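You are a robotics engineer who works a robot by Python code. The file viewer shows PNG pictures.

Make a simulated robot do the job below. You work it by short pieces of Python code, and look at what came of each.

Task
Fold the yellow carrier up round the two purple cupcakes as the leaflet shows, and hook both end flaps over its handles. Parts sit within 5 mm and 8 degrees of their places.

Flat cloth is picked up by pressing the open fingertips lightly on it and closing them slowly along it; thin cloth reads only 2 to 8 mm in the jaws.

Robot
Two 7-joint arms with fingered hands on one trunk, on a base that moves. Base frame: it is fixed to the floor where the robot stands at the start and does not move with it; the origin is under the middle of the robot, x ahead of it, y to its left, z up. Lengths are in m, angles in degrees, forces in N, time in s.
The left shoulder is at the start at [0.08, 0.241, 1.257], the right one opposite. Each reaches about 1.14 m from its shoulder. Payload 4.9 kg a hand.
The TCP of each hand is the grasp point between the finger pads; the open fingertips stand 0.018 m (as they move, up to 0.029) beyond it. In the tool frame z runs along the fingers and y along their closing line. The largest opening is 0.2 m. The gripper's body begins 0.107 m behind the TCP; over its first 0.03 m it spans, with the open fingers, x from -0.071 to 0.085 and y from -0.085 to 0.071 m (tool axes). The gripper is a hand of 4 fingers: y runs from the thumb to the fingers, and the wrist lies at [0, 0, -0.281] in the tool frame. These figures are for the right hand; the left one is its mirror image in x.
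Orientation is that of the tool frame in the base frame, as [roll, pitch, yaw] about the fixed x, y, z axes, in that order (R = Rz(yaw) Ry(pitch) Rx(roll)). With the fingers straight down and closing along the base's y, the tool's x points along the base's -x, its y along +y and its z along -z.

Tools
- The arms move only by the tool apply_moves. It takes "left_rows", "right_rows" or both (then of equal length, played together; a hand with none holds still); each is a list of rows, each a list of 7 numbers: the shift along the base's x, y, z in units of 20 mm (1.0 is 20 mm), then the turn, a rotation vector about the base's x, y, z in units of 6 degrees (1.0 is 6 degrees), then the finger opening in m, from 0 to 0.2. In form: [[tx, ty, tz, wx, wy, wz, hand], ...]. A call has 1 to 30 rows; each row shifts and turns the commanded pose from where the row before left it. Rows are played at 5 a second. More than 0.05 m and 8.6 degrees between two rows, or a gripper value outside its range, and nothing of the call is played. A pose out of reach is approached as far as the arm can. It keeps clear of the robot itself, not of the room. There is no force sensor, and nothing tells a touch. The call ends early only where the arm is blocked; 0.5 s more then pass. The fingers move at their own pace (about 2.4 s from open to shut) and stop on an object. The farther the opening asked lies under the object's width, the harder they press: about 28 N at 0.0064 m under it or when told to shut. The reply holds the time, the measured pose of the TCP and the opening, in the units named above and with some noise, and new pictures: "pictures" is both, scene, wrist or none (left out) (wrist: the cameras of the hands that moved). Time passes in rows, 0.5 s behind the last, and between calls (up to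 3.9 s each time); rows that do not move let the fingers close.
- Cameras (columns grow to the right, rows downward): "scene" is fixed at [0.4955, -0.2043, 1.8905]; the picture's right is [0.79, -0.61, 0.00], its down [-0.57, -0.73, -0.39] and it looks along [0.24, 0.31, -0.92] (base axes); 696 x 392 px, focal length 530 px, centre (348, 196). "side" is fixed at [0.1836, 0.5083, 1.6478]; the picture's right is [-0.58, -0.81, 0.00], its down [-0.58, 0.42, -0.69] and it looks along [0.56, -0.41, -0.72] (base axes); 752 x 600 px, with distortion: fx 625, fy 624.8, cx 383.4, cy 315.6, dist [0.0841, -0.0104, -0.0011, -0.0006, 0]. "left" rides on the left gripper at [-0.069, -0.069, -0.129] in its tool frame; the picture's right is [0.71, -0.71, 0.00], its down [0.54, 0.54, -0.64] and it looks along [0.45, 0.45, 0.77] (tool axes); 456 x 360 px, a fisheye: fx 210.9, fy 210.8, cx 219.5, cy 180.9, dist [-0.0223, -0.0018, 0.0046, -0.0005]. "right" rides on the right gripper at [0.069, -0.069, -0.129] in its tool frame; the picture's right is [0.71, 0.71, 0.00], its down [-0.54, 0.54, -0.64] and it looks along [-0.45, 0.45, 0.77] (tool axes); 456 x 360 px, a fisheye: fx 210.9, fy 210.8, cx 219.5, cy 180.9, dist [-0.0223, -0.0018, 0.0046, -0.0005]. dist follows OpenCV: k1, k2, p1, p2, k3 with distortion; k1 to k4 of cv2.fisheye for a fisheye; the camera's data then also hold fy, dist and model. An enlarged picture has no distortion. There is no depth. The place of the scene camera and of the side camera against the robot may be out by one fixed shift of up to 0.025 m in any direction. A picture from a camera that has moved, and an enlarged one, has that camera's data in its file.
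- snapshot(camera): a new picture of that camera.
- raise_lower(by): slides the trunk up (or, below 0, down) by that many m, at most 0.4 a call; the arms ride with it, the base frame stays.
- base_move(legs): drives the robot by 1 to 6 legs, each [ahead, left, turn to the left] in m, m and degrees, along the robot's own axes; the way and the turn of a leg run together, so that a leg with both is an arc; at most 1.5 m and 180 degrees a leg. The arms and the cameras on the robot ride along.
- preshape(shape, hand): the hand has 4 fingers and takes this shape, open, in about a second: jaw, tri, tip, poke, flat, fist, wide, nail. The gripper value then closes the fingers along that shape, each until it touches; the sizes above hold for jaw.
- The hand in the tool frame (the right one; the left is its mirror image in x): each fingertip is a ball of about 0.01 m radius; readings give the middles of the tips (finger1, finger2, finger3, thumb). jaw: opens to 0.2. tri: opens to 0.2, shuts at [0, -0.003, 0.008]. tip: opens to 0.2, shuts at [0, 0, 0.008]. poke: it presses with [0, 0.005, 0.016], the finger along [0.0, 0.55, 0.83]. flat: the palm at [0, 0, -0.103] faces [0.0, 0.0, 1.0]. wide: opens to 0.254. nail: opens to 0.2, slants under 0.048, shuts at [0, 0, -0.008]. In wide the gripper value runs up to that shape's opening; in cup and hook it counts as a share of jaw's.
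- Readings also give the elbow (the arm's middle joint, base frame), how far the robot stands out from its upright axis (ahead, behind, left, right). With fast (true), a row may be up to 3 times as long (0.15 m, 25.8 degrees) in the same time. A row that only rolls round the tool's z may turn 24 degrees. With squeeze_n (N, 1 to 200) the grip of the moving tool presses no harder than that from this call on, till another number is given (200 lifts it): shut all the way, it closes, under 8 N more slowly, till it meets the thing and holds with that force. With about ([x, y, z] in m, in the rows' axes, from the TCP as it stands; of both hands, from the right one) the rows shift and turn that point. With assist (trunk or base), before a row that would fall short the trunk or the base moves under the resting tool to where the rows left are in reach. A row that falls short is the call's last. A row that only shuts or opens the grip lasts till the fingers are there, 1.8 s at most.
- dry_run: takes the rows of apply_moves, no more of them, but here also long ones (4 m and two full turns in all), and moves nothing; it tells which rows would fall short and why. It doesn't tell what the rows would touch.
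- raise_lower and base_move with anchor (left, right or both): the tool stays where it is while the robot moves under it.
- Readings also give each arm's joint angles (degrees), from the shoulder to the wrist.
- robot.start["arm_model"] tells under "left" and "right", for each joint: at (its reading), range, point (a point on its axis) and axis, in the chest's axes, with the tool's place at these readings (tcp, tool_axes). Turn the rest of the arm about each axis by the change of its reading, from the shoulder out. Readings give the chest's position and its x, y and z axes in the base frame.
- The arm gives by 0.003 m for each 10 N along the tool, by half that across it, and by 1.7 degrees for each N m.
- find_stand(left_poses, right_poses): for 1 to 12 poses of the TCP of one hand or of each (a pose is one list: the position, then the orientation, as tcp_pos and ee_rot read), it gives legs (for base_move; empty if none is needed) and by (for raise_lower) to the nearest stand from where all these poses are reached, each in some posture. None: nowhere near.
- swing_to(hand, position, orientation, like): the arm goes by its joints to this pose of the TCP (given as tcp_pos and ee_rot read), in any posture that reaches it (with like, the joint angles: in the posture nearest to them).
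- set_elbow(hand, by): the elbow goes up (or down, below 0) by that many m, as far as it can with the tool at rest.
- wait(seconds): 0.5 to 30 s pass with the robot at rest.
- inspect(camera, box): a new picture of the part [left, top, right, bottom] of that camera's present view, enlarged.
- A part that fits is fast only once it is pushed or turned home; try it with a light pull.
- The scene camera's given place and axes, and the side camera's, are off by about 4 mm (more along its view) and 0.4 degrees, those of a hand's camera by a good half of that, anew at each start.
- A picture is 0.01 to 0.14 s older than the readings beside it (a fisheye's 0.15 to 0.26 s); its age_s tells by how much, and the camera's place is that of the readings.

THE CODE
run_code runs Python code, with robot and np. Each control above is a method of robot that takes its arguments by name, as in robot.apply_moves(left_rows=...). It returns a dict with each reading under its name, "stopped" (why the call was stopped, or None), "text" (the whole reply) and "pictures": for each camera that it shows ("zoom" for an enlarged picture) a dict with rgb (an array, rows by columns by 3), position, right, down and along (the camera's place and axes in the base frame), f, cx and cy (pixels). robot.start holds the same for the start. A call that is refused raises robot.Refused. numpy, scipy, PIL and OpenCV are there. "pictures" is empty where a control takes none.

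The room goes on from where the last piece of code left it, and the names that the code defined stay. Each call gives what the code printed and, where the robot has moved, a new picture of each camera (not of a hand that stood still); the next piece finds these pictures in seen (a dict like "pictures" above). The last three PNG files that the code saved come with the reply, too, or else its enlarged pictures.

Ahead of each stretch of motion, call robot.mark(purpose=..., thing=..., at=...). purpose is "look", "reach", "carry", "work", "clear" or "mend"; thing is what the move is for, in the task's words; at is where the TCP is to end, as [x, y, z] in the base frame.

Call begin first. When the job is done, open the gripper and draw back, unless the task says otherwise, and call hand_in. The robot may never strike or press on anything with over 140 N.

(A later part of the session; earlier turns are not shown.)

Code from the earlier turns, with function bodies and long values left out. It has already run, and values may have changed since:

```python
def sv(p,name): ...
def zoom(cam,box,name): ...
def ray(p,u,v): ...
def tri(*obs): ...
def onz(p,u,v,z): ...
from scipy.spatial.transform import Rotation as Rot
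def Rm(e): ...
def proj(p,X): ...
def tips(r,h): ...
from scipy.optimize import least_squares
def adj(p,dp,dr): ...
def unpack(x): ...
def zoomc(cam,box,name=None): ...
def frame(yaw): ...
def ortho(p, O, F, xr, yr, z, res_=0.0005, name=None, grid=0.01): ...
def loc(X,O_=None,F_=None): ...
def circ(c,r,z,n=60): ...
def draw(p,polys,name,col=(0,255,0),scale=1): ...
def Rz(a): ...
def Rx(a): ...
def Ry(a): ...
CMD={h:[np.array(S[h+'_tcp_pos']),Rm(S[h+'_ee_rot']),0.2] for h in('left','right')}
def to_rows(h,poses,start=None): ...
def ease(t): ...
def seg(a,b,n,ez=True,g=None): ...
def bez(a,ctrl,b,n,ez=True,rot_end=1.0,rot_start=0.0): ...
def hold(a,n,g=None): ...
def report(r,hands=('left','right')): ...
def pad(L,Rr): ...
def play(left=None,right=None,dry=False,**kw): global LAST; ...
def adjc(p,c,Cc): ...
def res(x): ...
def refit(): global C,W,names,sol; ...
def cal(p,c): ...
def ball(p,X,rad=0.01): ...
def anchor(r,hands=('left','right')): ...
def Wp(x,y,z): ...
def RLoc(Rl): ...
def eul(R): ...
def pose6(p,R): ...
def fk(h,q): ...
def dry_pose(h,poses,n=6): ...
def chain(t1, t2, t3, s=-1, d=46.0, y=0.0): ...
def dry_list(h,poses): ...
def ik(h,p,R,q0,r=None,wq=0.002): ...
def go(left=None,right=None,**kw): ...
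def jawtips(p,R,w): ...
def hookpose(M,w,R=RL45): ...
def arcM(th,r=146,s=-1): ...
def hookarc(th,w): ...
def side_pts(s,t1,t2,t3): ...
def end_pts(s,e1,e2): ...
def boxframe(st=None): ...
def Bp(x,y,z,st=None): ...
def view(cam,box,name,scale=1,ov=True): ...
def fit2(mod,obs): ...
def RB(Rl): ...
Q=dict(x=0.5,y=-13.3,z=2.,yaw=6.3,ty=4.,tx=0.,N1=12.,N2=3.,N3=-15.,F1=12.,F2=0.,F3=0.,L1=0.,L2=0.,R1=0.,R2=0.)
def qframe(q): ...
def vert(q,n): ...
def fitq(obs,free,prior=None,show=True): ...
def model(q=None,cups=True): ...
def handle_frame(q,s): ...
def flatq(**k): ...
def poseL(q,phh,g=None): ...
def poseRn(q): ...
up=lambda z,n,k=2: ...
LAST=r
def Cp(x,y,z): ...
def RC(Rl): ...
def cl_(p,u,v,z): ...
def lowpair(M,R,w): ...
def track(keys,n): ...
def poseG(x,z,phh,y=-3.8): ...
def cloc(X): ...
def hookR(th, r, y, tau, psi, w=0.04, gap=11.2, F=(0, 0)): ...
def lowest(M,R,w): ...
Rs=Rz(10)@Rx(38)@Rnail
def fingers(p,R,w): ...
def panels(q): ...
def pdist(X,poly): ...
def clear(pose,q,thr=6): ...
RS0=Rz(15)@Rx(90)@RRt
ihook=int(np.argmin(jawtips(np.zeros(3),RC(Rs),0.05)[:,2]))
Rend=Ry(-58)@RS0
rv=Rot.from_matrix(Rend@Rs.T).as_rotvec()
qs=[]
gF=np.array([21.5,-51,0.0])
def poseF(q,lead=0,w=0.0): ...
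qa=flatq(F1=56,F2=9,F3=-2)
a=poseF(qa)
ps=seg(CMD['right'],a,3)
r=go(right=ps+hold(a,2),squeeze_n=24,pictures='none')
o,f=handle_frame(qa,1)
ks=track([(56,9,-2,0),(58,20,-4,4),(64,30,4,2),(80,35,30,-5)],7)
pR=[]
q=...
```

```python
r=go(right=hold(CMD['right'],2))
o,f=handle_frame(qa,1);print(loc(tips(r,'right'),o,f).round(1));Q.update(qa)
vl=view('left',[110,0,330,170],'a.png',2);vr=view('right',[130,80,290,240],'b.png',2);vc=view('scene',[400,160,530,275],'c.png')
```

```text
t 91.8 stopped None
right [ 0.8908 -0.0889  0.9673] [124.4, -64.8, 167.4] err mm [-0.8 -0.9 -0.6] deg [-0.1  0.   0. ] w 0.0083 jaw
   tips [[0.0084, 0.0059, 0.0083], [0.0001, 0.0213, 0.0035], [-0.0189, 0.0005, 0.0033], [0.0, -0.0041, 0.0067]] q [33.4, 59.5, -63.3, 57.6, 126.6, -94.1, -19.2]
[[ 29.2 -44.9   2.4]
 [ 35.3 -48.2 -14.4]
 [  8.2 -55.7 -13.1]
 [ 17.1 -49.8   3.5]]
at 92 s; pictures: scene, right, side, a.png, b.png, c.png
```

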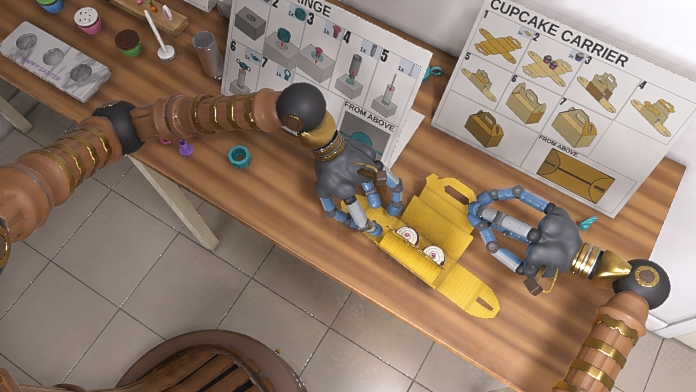

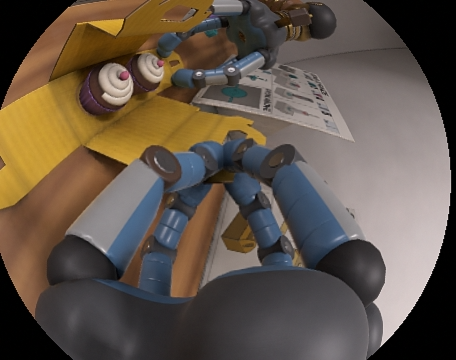

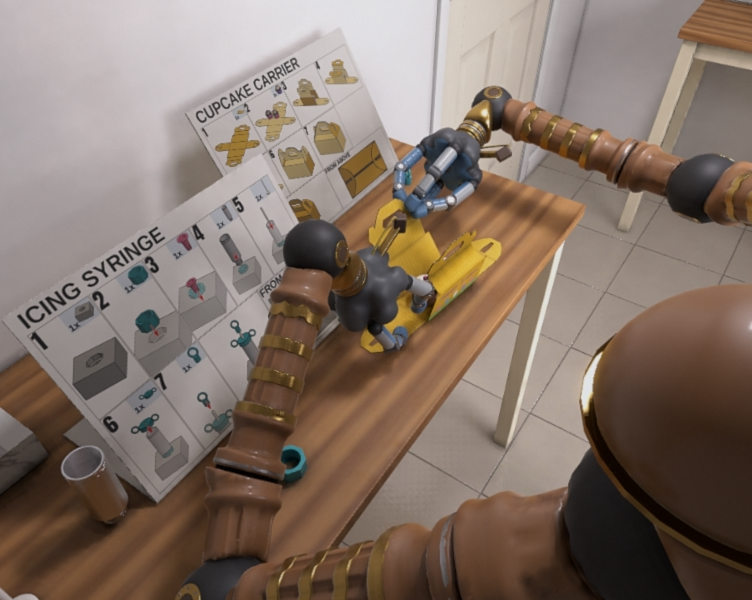

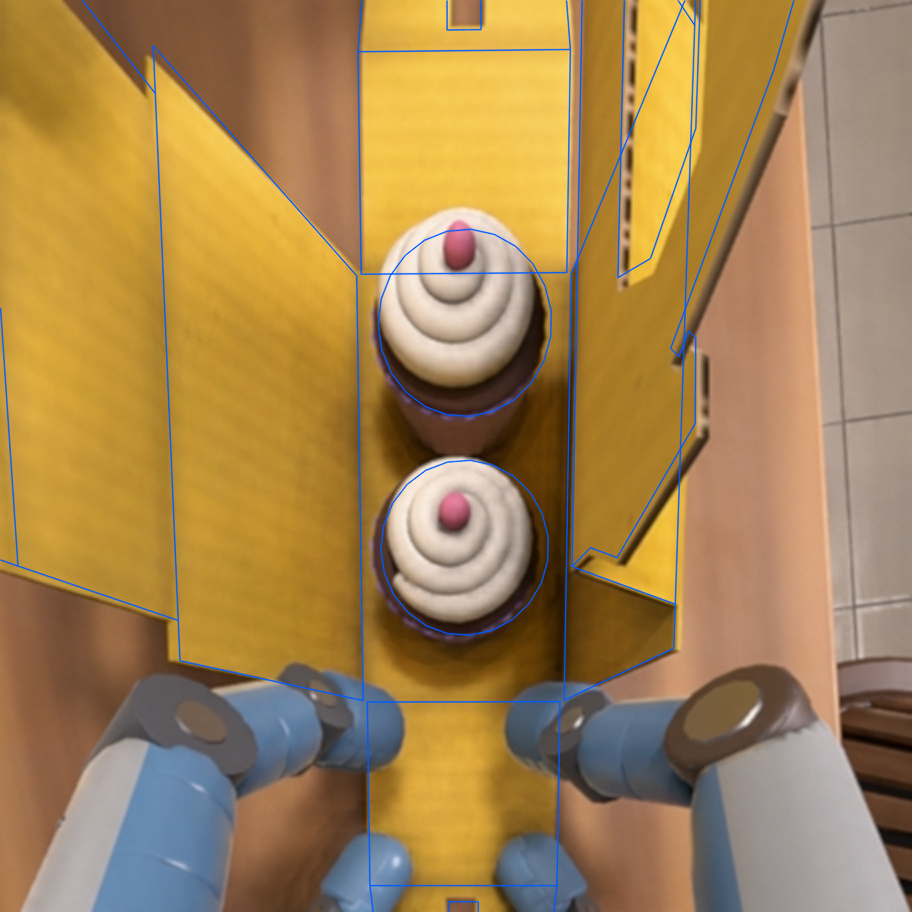

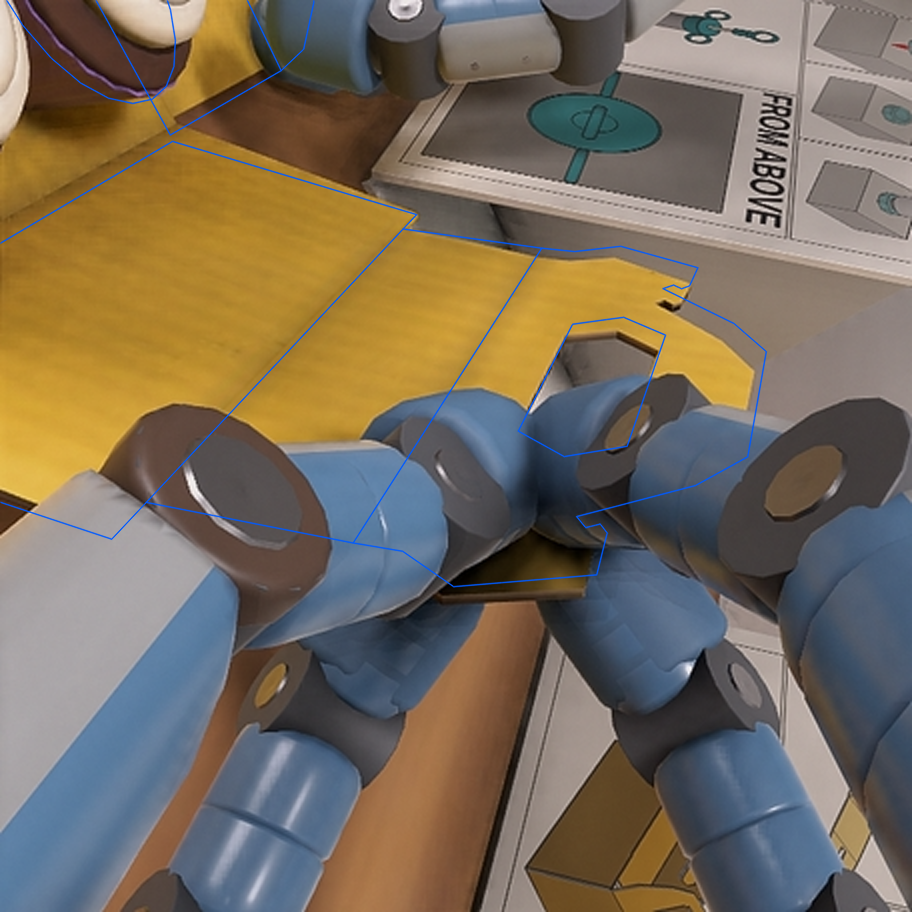

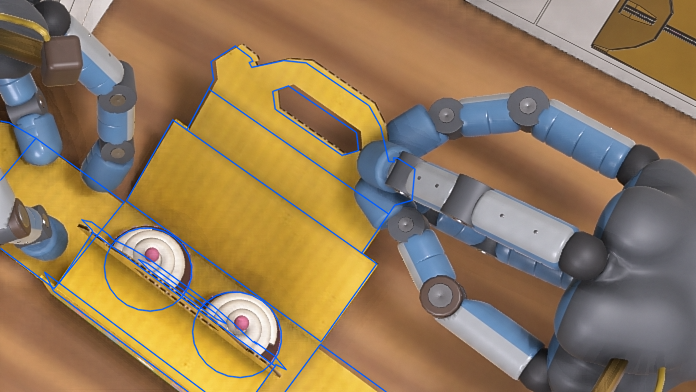

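```python
gF=np.array([21.5,-51,4.5])
ks=track([(54,9,0,2),(56,21,-4,4),(63,31,4,2),(80,36,30,-5)],10);pR=[]
for k in ks:
    q=flatq(F1=k[0],F2=k[1],F3=k[2]);pR.append(poseF(q,k[3]))
print(np.round(to_rows('right',pR),2)[:,:6])
r=go(right=pR);Q.update(q);print(r['right_elbow'])
o,f=handle_frame(Q,1);print(loc(tips(r,'right'),o,f).round(1))
vl=view('left',[110,0,330,170],'a.png',2);vr=view('right',[60,30,300,270],'b.png',2);vc=view('scene',[355,160,515,295],'c.png')
```

```text
[[-0.2  -0.05  0.06  0.19 -0.83 -0.  ]
 [-0.3  -0.07  0.09  0.27 -1.16  0.  ]
 [-0.37 -0.09  0.09  0.26 -1.09 -0.  ]
 [-0.6  -0.14  0.14  0.19 -0.82 -0.  ]
 [-0.49 -0.11  0.1   0.03 -0.13  0.  ]
 [-0.37 -0.09  0.06 -0.04  0.17 -0.  ]
 [-0.33 -0.08  0.04 -0.07  0.3   0.  ]
 [-0.27 -0.06  0.02 -0.09  0.4  -0.  ]
 [-0.21 -0.05  0.01 -0.11  0.45  0.  ]
 [-0.15 -0.03 -0.   -0.1   0.43 -0.  ]]
t 94.4 stopped None
right [ 0.8259 -0.1021  0.9835] [113.4, -51.1, 176.7] err mm [-0.   1.3  3.5] deg [ 0.6 -0.7 -0.1] w 0.0074 jaw
   tips [[0.0093, 0.007, 0.0078], [-0.0018, 0.0184, 0.0033], [-0.0176, 0.0025, 0.0023], [0.0, -0.0021, 0.006]] q [45.7, 51.9, -64.4, 79.4, 121.5, -89.1, -23.1]
[0.5033, -0.4739, 0.9912]
[[ 35.3 -43.1   5.3]
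 [ 35.5 -47.4 -10.6]
 [ 14.1 -54.   -9. ]
 [ 23.2 -48.1   6.1]]
at 94 s; pictures: scene, right, side, a.png, b.png, c.png
```

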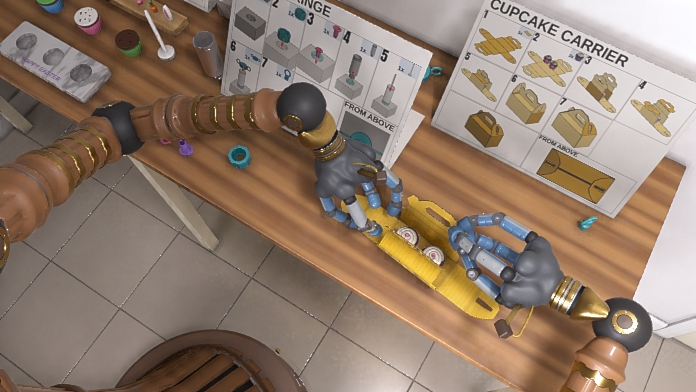

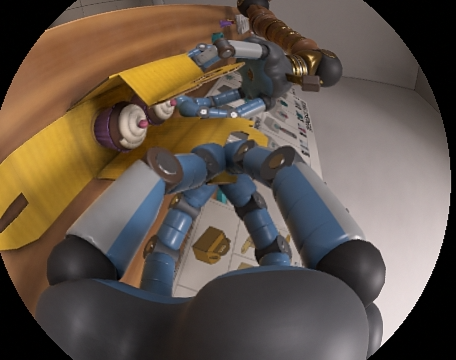

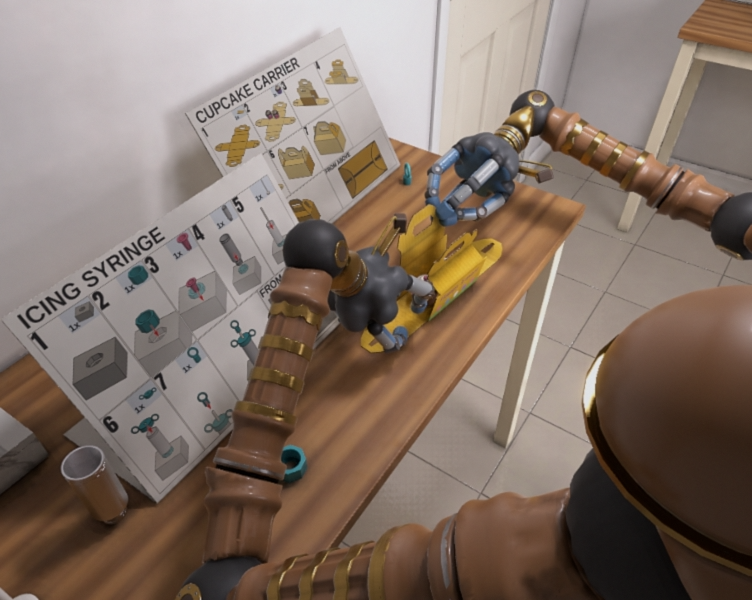

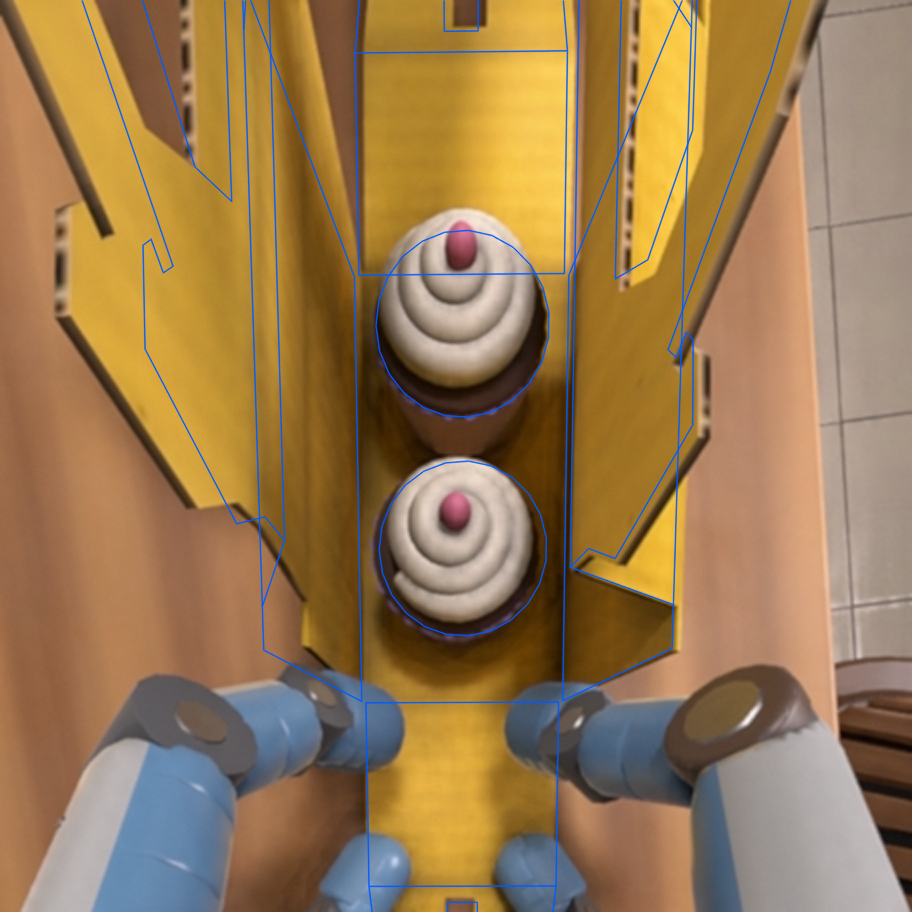

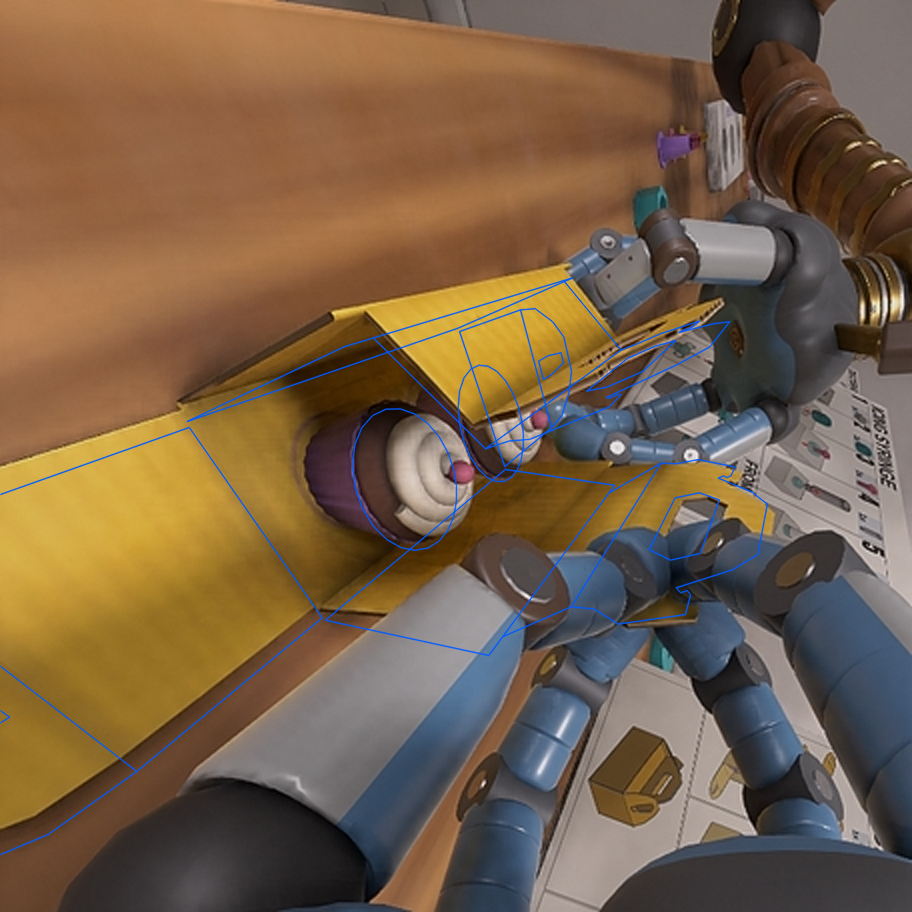

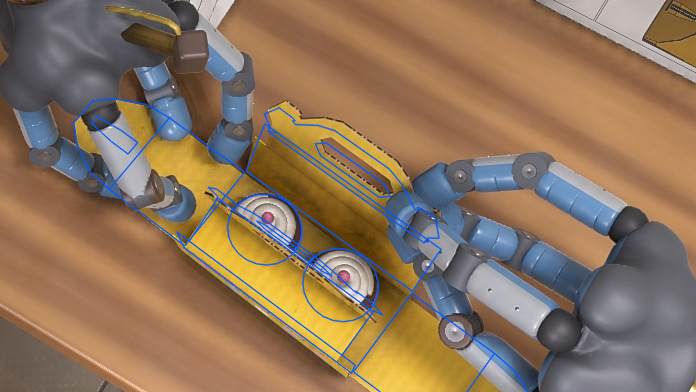

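```python
def fitq(obs,free,prior=None,show=True,camsig=1.5):
    # each picture gets its own small shift (mm), as the readings carry noise
    q0=dict(Q);nf=len(free)
    def f(x):
        q=dict(q0);q.update(zip(free,x[:nf]));r=[]
        for j,(pic,sc_,pts) in enumerate(obs):
            d=x[nf+3*j:nf+3*j+3]/1000
            for n,(u,v) in pts.items():
                Xw=vert(q,n)-d;mmpp=np.linalg.norm(Xw-pic['position'])*1000/pic['f']
                r+=list((proj(pic,Xw)[0]-[u/sc_,v/sc_])*mmpp/0.7)
        r+=[(q[k]-q0[k])/40 for k in free]+list(x[nf:]/camsig)
        for k,(m,s) in (prior or {}).items(): r.append((q[k]-m)/s)
        return np.array(r)
    s=least_squares(f,[q0[k] for k in free]+[0]*(3*len(obs)),loss='soft_l1');Q.update(zip(free,[float(v) for v in s.x[:nf]]))
    sh=s.x[nf:].reshape(-1,3)
    if show:
        print({k:round(v,1) for k,v in Q.items()});i=0
        for (pic,sc_,pts),d in zip(obs,sh):
            print('  shift',d.round(1),'res',{n:(0.7*s.fun[i+2*j:i+2*j+2]).round(1).tolist() for j,n in enumerate(pts)});i+=2*len(pts)
    return sh
Q.update(F1=90,F2=0,F3=15)
sh=fitq([(vl,2,{'FB+':(303,648),'Fb+':(303,602),'Fk+':(238,505),'Fe+':(193,505),'FE+':(62,317),'Fn+':(106,236),'Fh+':(190,163),'NB+':(679,651),'Nb+':(678,606),'NC+':(575,571),'Ne+':(622,563),'NE+':(705,435),'Nn+':(678,362),'RA+':(364,271),'Ro+':(454,28),'Ro-':(487,27)}),
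(vr,2,{'NA-':(179,404),'NB-':(331,311),'Nb-':(368,311),'NC-':(474,424),'FA-':(322,609),'NB+':(568,265),'Fe-':(626,626),'FE-':(696,621)}),
(vc,1,{'FE+':(286,101),'Fe+':(265,111),'NE+':(206,192),'NA-':(350,377)})],['x','y','yaw','N1','N2','N3','F1','F2','F3'])
o,f=handle_frame(Q,1);print(loc(tips(LAST,'right')+sh[1]/1000,o,f).round(1),loc(CMD['right'][0]+CMD['right'][1]@[0,0,0.004],o,f).round(1),Rot.from_matrix(f.T@CMD['right'][1]@RS0.T).as_rotvec(degrees=True))
```

```text
{'x': -21.1, 'y': -36.3, 'z': 0, 'yaw': 4.2, 'ty': 0, 'tx': 0, 'N1': 77.5, 'N2': 69.0, 'N3': 69.2, 'F1': 88.1, 'F2': 9.6, 'F3': 20.5, 'L1': 0.0, 'L2': 0.0, 'R1': 0.0, 'R2': 0.0}
  shift [-1.4 -0.2 -0.5] res {'FB+': [-0.2, -0.4], 'Fb+': [-0.3, 0.0], 'Fk+': [0.5, -1.1], 'Fe+': [0.6, 0.1], 'FE+': [-0.9, -0.6], 'Fn+': [-0.6, -1.7], 'Fh+': [1.4, -0.1], 'NB+': [0.3, 0.1], 'Nb+': [1.1, 0.4], 'NC+': [0.2, 0.1], 'Ne+': [0.1, 0.2], 'NE+': [-0.2, -0.0], 'Nn+': [0.2, -0.4], 'RA+': [0.1, 0.7], 'Ro+': [-0.7, 0.5], 'Ro-': [-0.1, 1.2]}
  shift [ 0.8 -0.3  0.2] res {'NA-': [0.1, -0.3], 'NB-': [0.4, 1.3], 'Nb-': [-1.6, -0.7], 'NC-': [0.2, 1.1], 'FA-': [-1.6, 0.2], 'NB+': [0.7, 0.2], 'Fe-': [0.7, -1.1], 'FE-': [-0.2, -0.1]}
  shift [0.3 0.5 0.1] res {'FE+': [-1.2, -0.3], 'Fe+': [1.0, -0.7], 'NE+': [3.7, 1.2], 'NA-': [-2.0, 0.0]}
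[[ 30.8 -43.6   7.2]
 [ 33.4 -47.7  -8.6]
 [ 12.1 -54.3 -10.3]
 [ 18.7 -48.6   6.1]] [ 16.9 -51.    4.8] [ 0.6933 -3.8101  0.1336]
at 94 s; pictures: none, as the robot has not moved
```

```python
gF=np.array([20.5,-51,4.0])
d0=CMD['right'][0]-poseF(flatq(),4)[0];print(d0*1000)
ks=track([(88,9.6,20.5,4),(86,14,2,9),(82,29,-3,11),(79,47,-2,11)],11);pR=[]
for i,k in enumerate(ks):
    q=flatq(F1=k[0],F2=k[1],F3=k[2]);a=poseF(q,k[3]);a[0]=a[0]+d0*max(0,1-(i+1)/2);pR.append(a)
print(np.linalg.norm(np.array(to_rows('right',pR))[:,3:6],axis=1).max()*6,clear(pR[-1],q))
robot.mark(purpose='work',thing='far roof panel of the carrier',at=list(pR[-1][0]))
r=go(right=pR);Q.update(q);print(r['right_elbow'])
o,f=handle_frame(Q,1);print(loc(tips(r,'right'),o,f).round(1))
vl=view('left',[130,0,310,150],'a.png',2);vr=view('right',[60,30,300,270],'b.png',2);vc=view('scene',[355,170,505,295],'c.png')
```

```text
[-1.4996 -0.3427 -3.3153]
7.586627932554036 finger z 54 body z 44 f0.7-Nhand -8, f0.0-Fhand 1, f1.0-Fhand -9, f2.1-Froof 4, f2.0-Fhand -6, f3.1-Froof 4, f3.0-Fhand -1
t 97.1 stopped None
right [ 0.8038 -0.1062  0.9692] [100.0, 4.9, -177.8] err mm [-1.4  1.8  1. ] deg [-0.2  0.   0.3] w 0.0084 jaw
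   tips [[0.007, 0.0066, 0.0064], [-0.0025, 0.0186, 0.0035], [-0.0168, 0.002, 0.0027], [0.0, -0.0021, 0.006]] q [53.9, 36.0, -58.9, 93.9, 109.3, -83.4, -72.4]
[0.4111, -0.4496, 0.9039]
[[ 30.3 -44.2   6.2]
 [ 35.6 -46.4  -8.3]
 [ 14.8 -52.8 -10.7]
 [ 19.7 -47.4   5.3]]
at 97 s; pictures: scene, right, side, a.png, b.png, c.png
```

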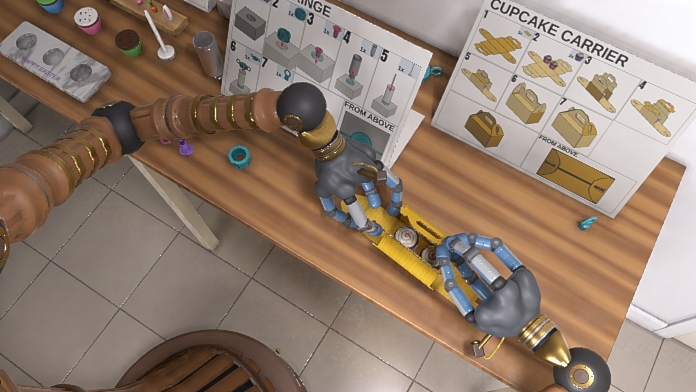

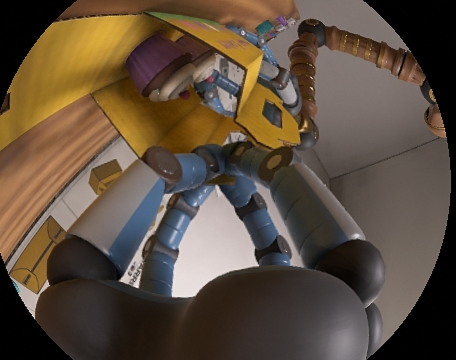

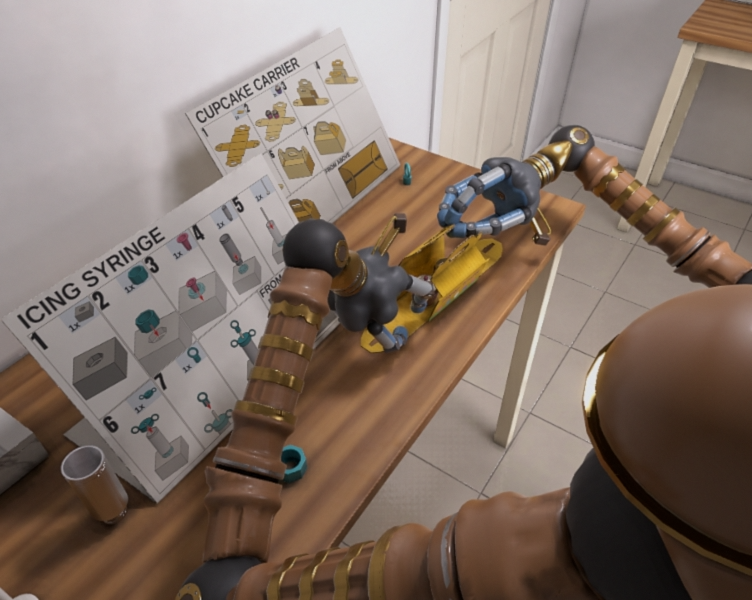

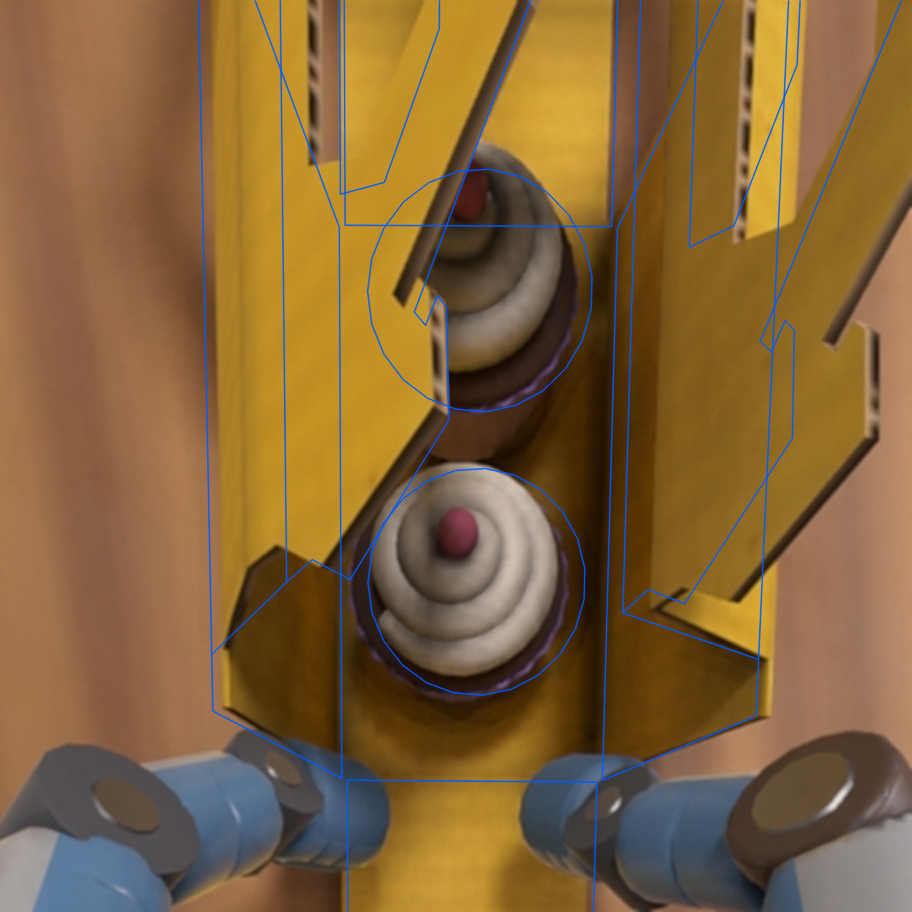

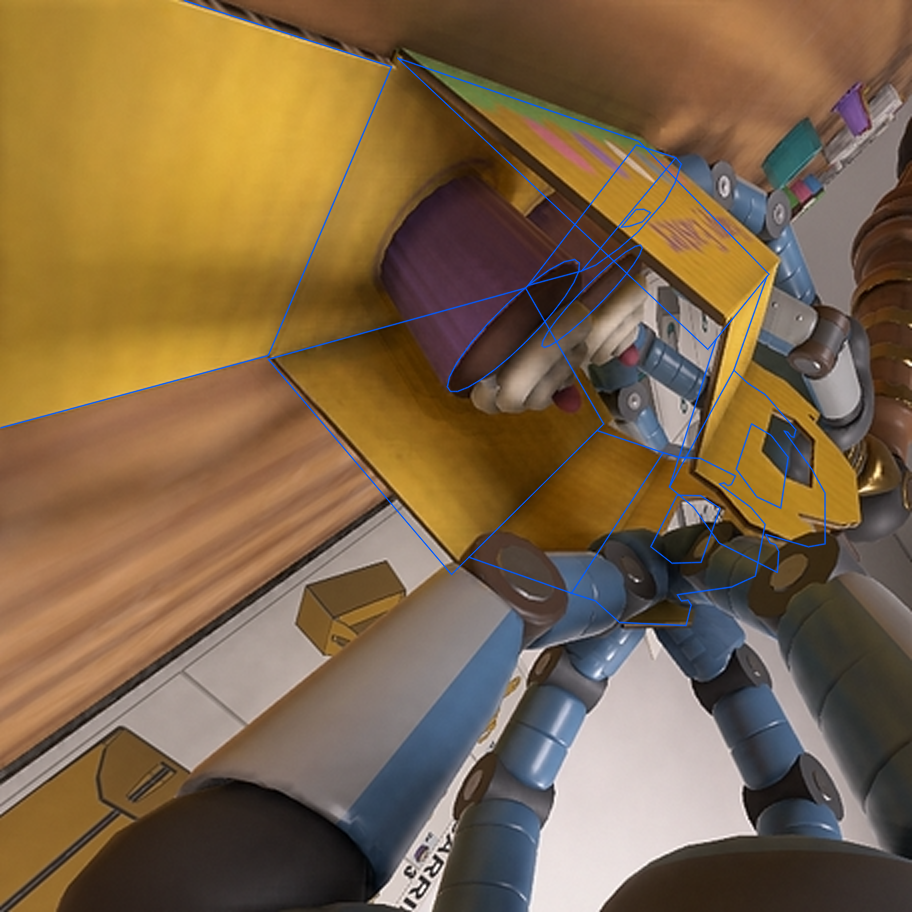

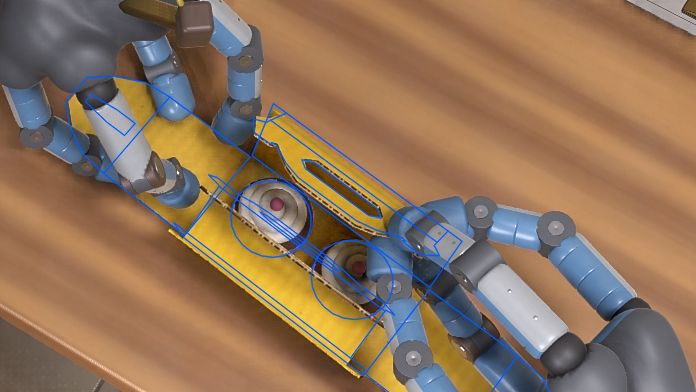

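```python
sh=fitq([(vl,2,{'FB+':(224,708),'Fb+':(227,648),'FC+':(250,572),'Fk+':(279,549),'Fe+':(322,565),'FE+':(441,410),'Fn+':(401,300),'Fh+':(315,162),'NB+':(769,716),'Nb+':(764,660),'NC+':(654,609),'Ne+':(738,600),'NE+':(874,437),'Nn+':(830,343),'RA-':(611,222)}),
(vr,2,{'NA-':(399,52),'NB-':(725,322),'NC-':(697,472),'FA-':(271,358),'FB-':(458,562),'NB+':(779,264),'Fe-':(626,625),'FE-':(689,623)})],['x','y','yaw','N1','N2','N3','F1','F2','F3'],prior={'x':(-21,1.5),'y':(-36.3,1)})
o,f=handle_frame(Q,1);print(loc(tips(LAST,'right')+sh[1]/1000,o,f).round(1),loc(CMD['right'][0]+CMD['right'][1]@[0,0,0.004],o,f).round(1),Rot.from_matrix(f.T@CMD['right'][1]@RS0.T).as_rotvec(degrees=True))
print(cloc(tri((vl,457/2,533/2),(vr,629/2,355/2))[0]).round(1),cloc(tri((vl,469/2,192/2),(vr,567/2,399/2))[0]).round(1))
```

```text
{'x': -21.0, 'y': -36.1, 'z': 0, 'yaw': 4.0, 'ty': 0, 'tx': 0, 'N1': 73.9, 'N2': 68.0, 'N3': 70.2, 'F1': 81.9, 'F2': 32.0, 'F3': -21.1, 'L1': 0.0, 'L2': 0.0, 'R1': 0.0, 'R2': 0.0}
  shift [-0.7  0.2  0.2] res {'FB+': [0.0, -0.1], 'Fb+': [-0.8, 0.5], 'FC+': [-0.2, -1.3], 'Fk+': [0.1, -1.0], 'Fe+': [0.5, 0.1], 'FE+': [0.1, -0.1], 'Fn+': [0.1, -0.6], 'Fh+': [-0.1, 0.7], 'NB+': [-0.1, 0.3], 'Nb+': [1.7, 0.3], 'NC+': [0.1, -0.0], 'Ne+': [-0.5, 0.1], 'NE+': [-0.0, 0.1], 'Nn+': [0.4, -0.6], 'RA-': [-0.7, 1.6]}
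  shift [ 0.8 -0.6  0.1] res {'NA-': [1.0, -0.1], 'NB-': [0.1, 0.3], 'NC-': [-1.3, 0.4], 'FA-': [-0.1, -1.2], 'FB-': [0.7, 1.6], 'NB+': [-1.5, -1.2], 'Fe-': [-0.6, 0.4], 'FE-': [0.6, 0.2]}
[[ 29.5 -45.1   6.9]
 [ 33.  -47.3  -8.1]
 [ 12.  -53.6  -8. ]
 [ 18.8 -48.3   7.4]] [ 19.9 -51.1   6.5] [ 0.1764 -3.9978 -0.1892]
[ 3.  32.7 51.6] [  2.4 -29.6  50.7]
at 97 s; pictures: none, as the robot has not moved
```

```python
gF=np.array([20.0,-51,5.0])
d0=CMD['right'][0]-poseF(flatq(),4)[0];print(d0*1000)
ks=track([(Q['F1'],Q['F2'],Q['F3'],4),(83,50,12,-1),(90,58,48,-5),(102,55,73,-5)],13);pR=[]
for i,k in enumerate(ks):
    q=flatq(F1=k[0],F2=k[1],F3=k[2]);a=poseF(q,k[3]);a[0]=a[0]+d0*max(0,1-(i+1)/2);pR.append(a)
print(np.linalg.norm(np.array(to_rows('right',pR))[:,3:6],axis=1).max()*6,clear(pR[-1],q))
robot.mark(purpose='work',thing='far handle and roof of the carrier',at=list(pR[-1][0]))
r=go(right=pR);Q.update(q);print(r['right_elbow'])
o,f=handle_frame(Q,1);print(loc(tips(r,'right'),o,f).round(1))
vl=view('left',[130,0,310,150],'a.png',2);vr=view('right',[60,30,300,270],'b.png',2);vc=view('scene',[355,170,505,295],'c.png')
```

```text
[-0.9159 -0.3112 -1.1617]
6.168765270464071 finger z 59 body z 46 f0.5-Nhand -0, f0.0-Fhand 1, f1.0-Fhand -8, f2.5-Froof -5, f2.0-Fhand -9, f3.3-Nroof -6, f3.3-Nhand -9, f3.0-Fhand 2
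t 100.2 stopped None
right [ 0.781  -0.1116  0.9636] [115.1, -53.2, 174.7] err mm [-0.2  1.5  3.2] deg [ 0.1 -0.5  0.2] w 0.0077 jaw
   tips [[0.0069, 0.0072, 0.007], [-0.0011, 0.0192, 0.0042], [-0.0169, 0.0033, 0.0018], [0.0, -0.0008, 0.0062]] q [52.0, 46.4, -66.2, 87.5, 118.0, -90.0, -18.5]
[0.4564, -0.4827, 0.9589]
[[ 32.  -44.    4.3]
 [ 34.3 -45.9 -10. ]
 [ 13.4 -54.1  -8.3]
 [ 22.1 -47.5   5.9]]
at 100 s; pictures: scene, right, side, a.png, b.png, c.png
```

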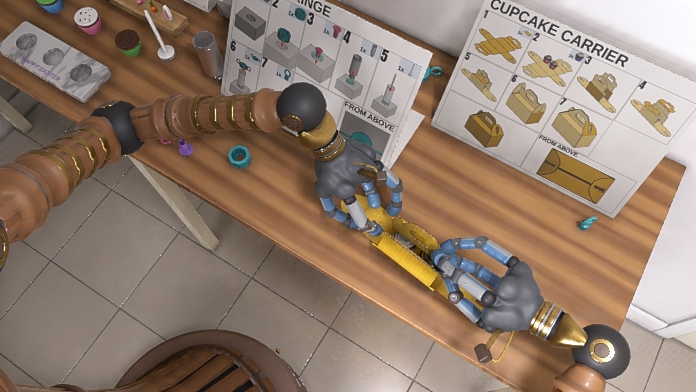

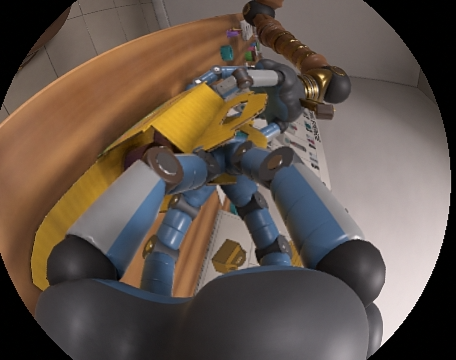

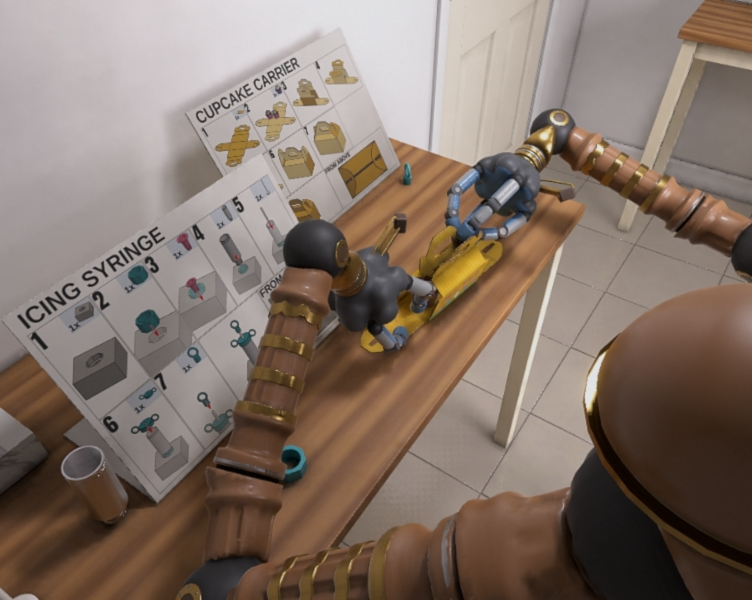

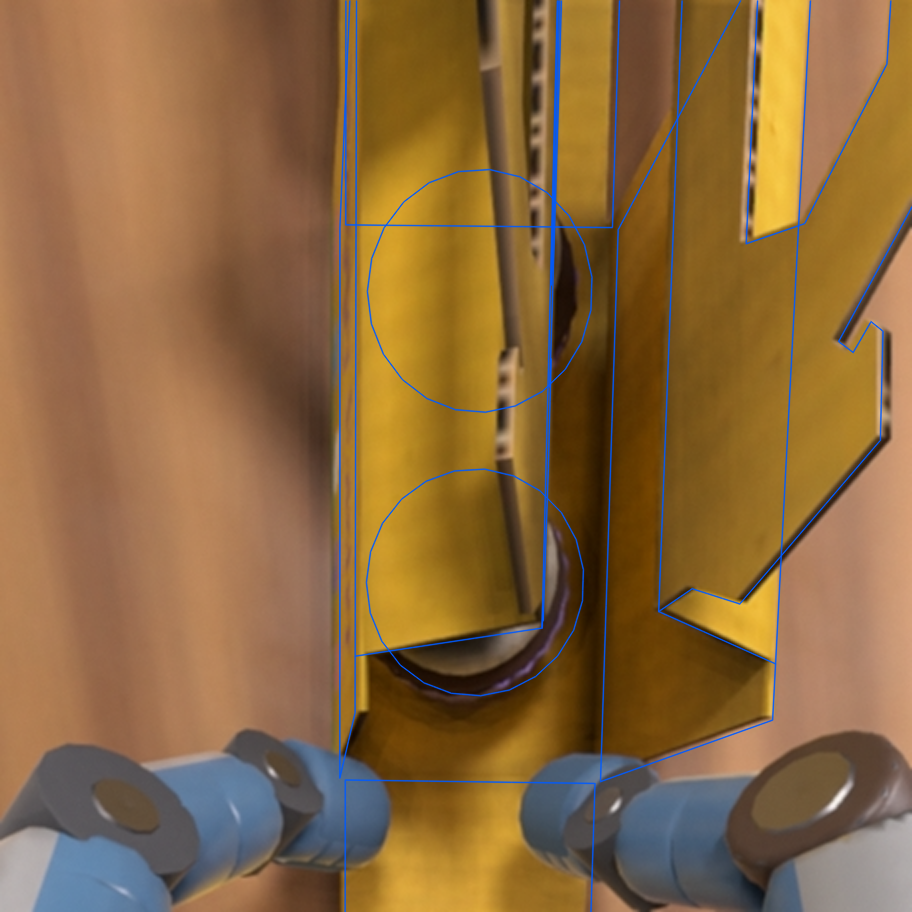

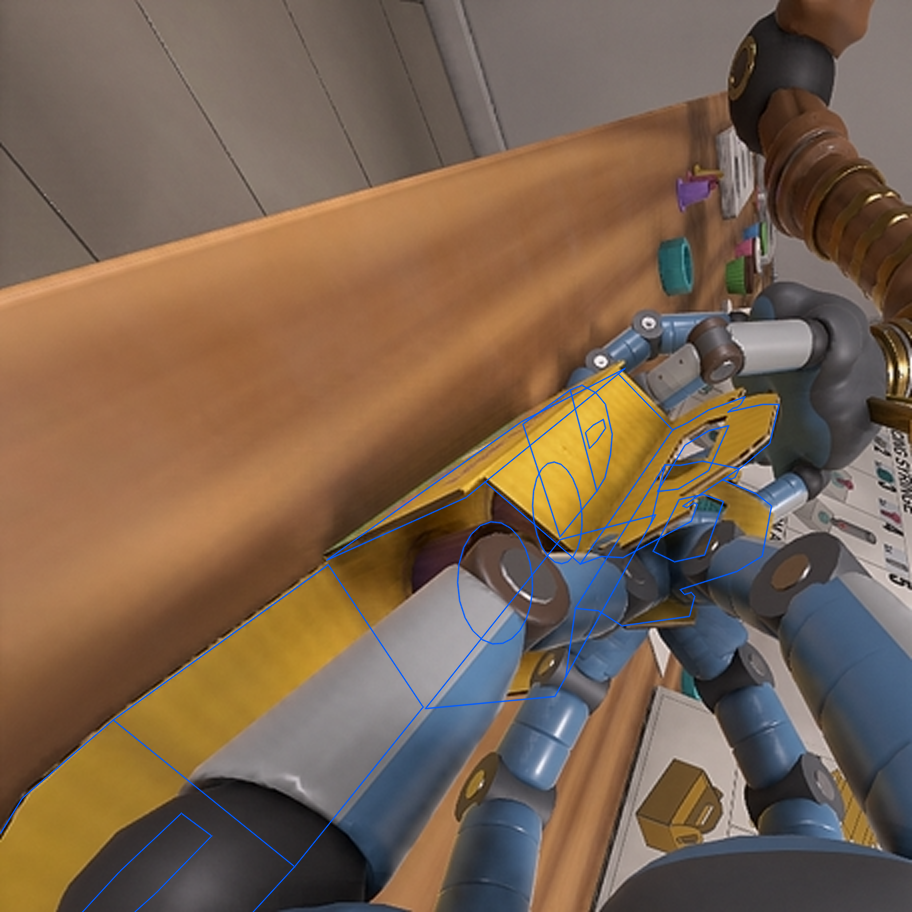

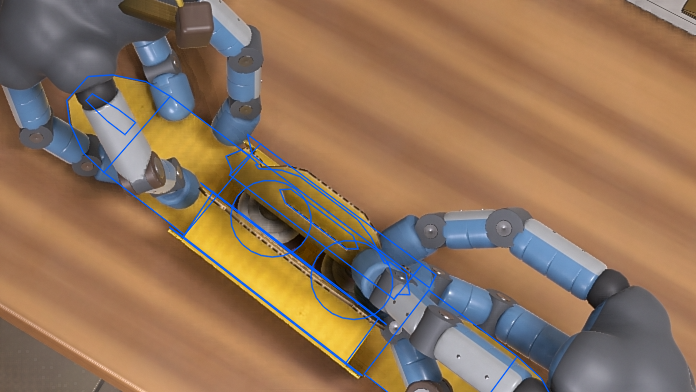

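```python
ks=track([(102,55,73,-5),(106,57,80,-4),(97,80,91,-1),(87,101,99,3)],10);pR=[]
for i,k in enumerate(ks):
    q=flatq(F1=k[0],F2=k[1],F3=k[2]);pR.append(poseF(q,k[3]))
print(np.linalg.norm(np.array(to_rows('right',pR))[:,3:6],axis=1).max()*6,clear(pR[-1],q))
robot.mark(purpose='work',thing='far handle and roof of the carrier',at=list(pR[-1][0]))
r=go(right=pR);Q.update(q);print(r['right_elbow'])
o,f=handle_frame(Q,1);print(loc(tips(r,'right'),o,f).round(1))
vl=view('left',[130,0,310,150],'a.png',2);vr=view('right',[60,30,300,270],'b.png',2);vc=view('scene',[355,170,505,295],'c.png')
```

```text
2.378651134697252 finger z 47 body z 29 f0.3-Nroof 5, f0.7-Nhand -2, f0.0-Fhand 2, f1.0-Fhand -9, f2.7-Fwall 5, f2.5-Froof -7, f2.0-Fhand -8, f3.0-Froof 6, f3.0-Fhand 1
t 102.7 stopped None
right [ 0.795  -0.1095  0.9477] [110.2, -39.9, 177.8] err mm [1.2 0.8 4.8] deg [-0.1 -1.2 -0.3] w 0.0076 jaw
   tips [[0.0078, 0.0066, 0.0064], [-0.0022, 0.0177, 0.003], [-0.0154, 0.0079, 0.0001], [-0.0001, -0.0007, 0.0046]] q [52.2, 44.0, -65.0, 87.6, 114.2, -87.8, -31.9]
[0.4471, -0.4731, 0.9483]
[[ 33.9 -45.4   5.2]
 [ 36.6 -48.6  -9.6]
 [ 21.9 -55.7 -13. ]
 [ 24.  -50.    4. ]]
at 103 s; pictures: scene, right, side, a.png, b.png, c.png
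```

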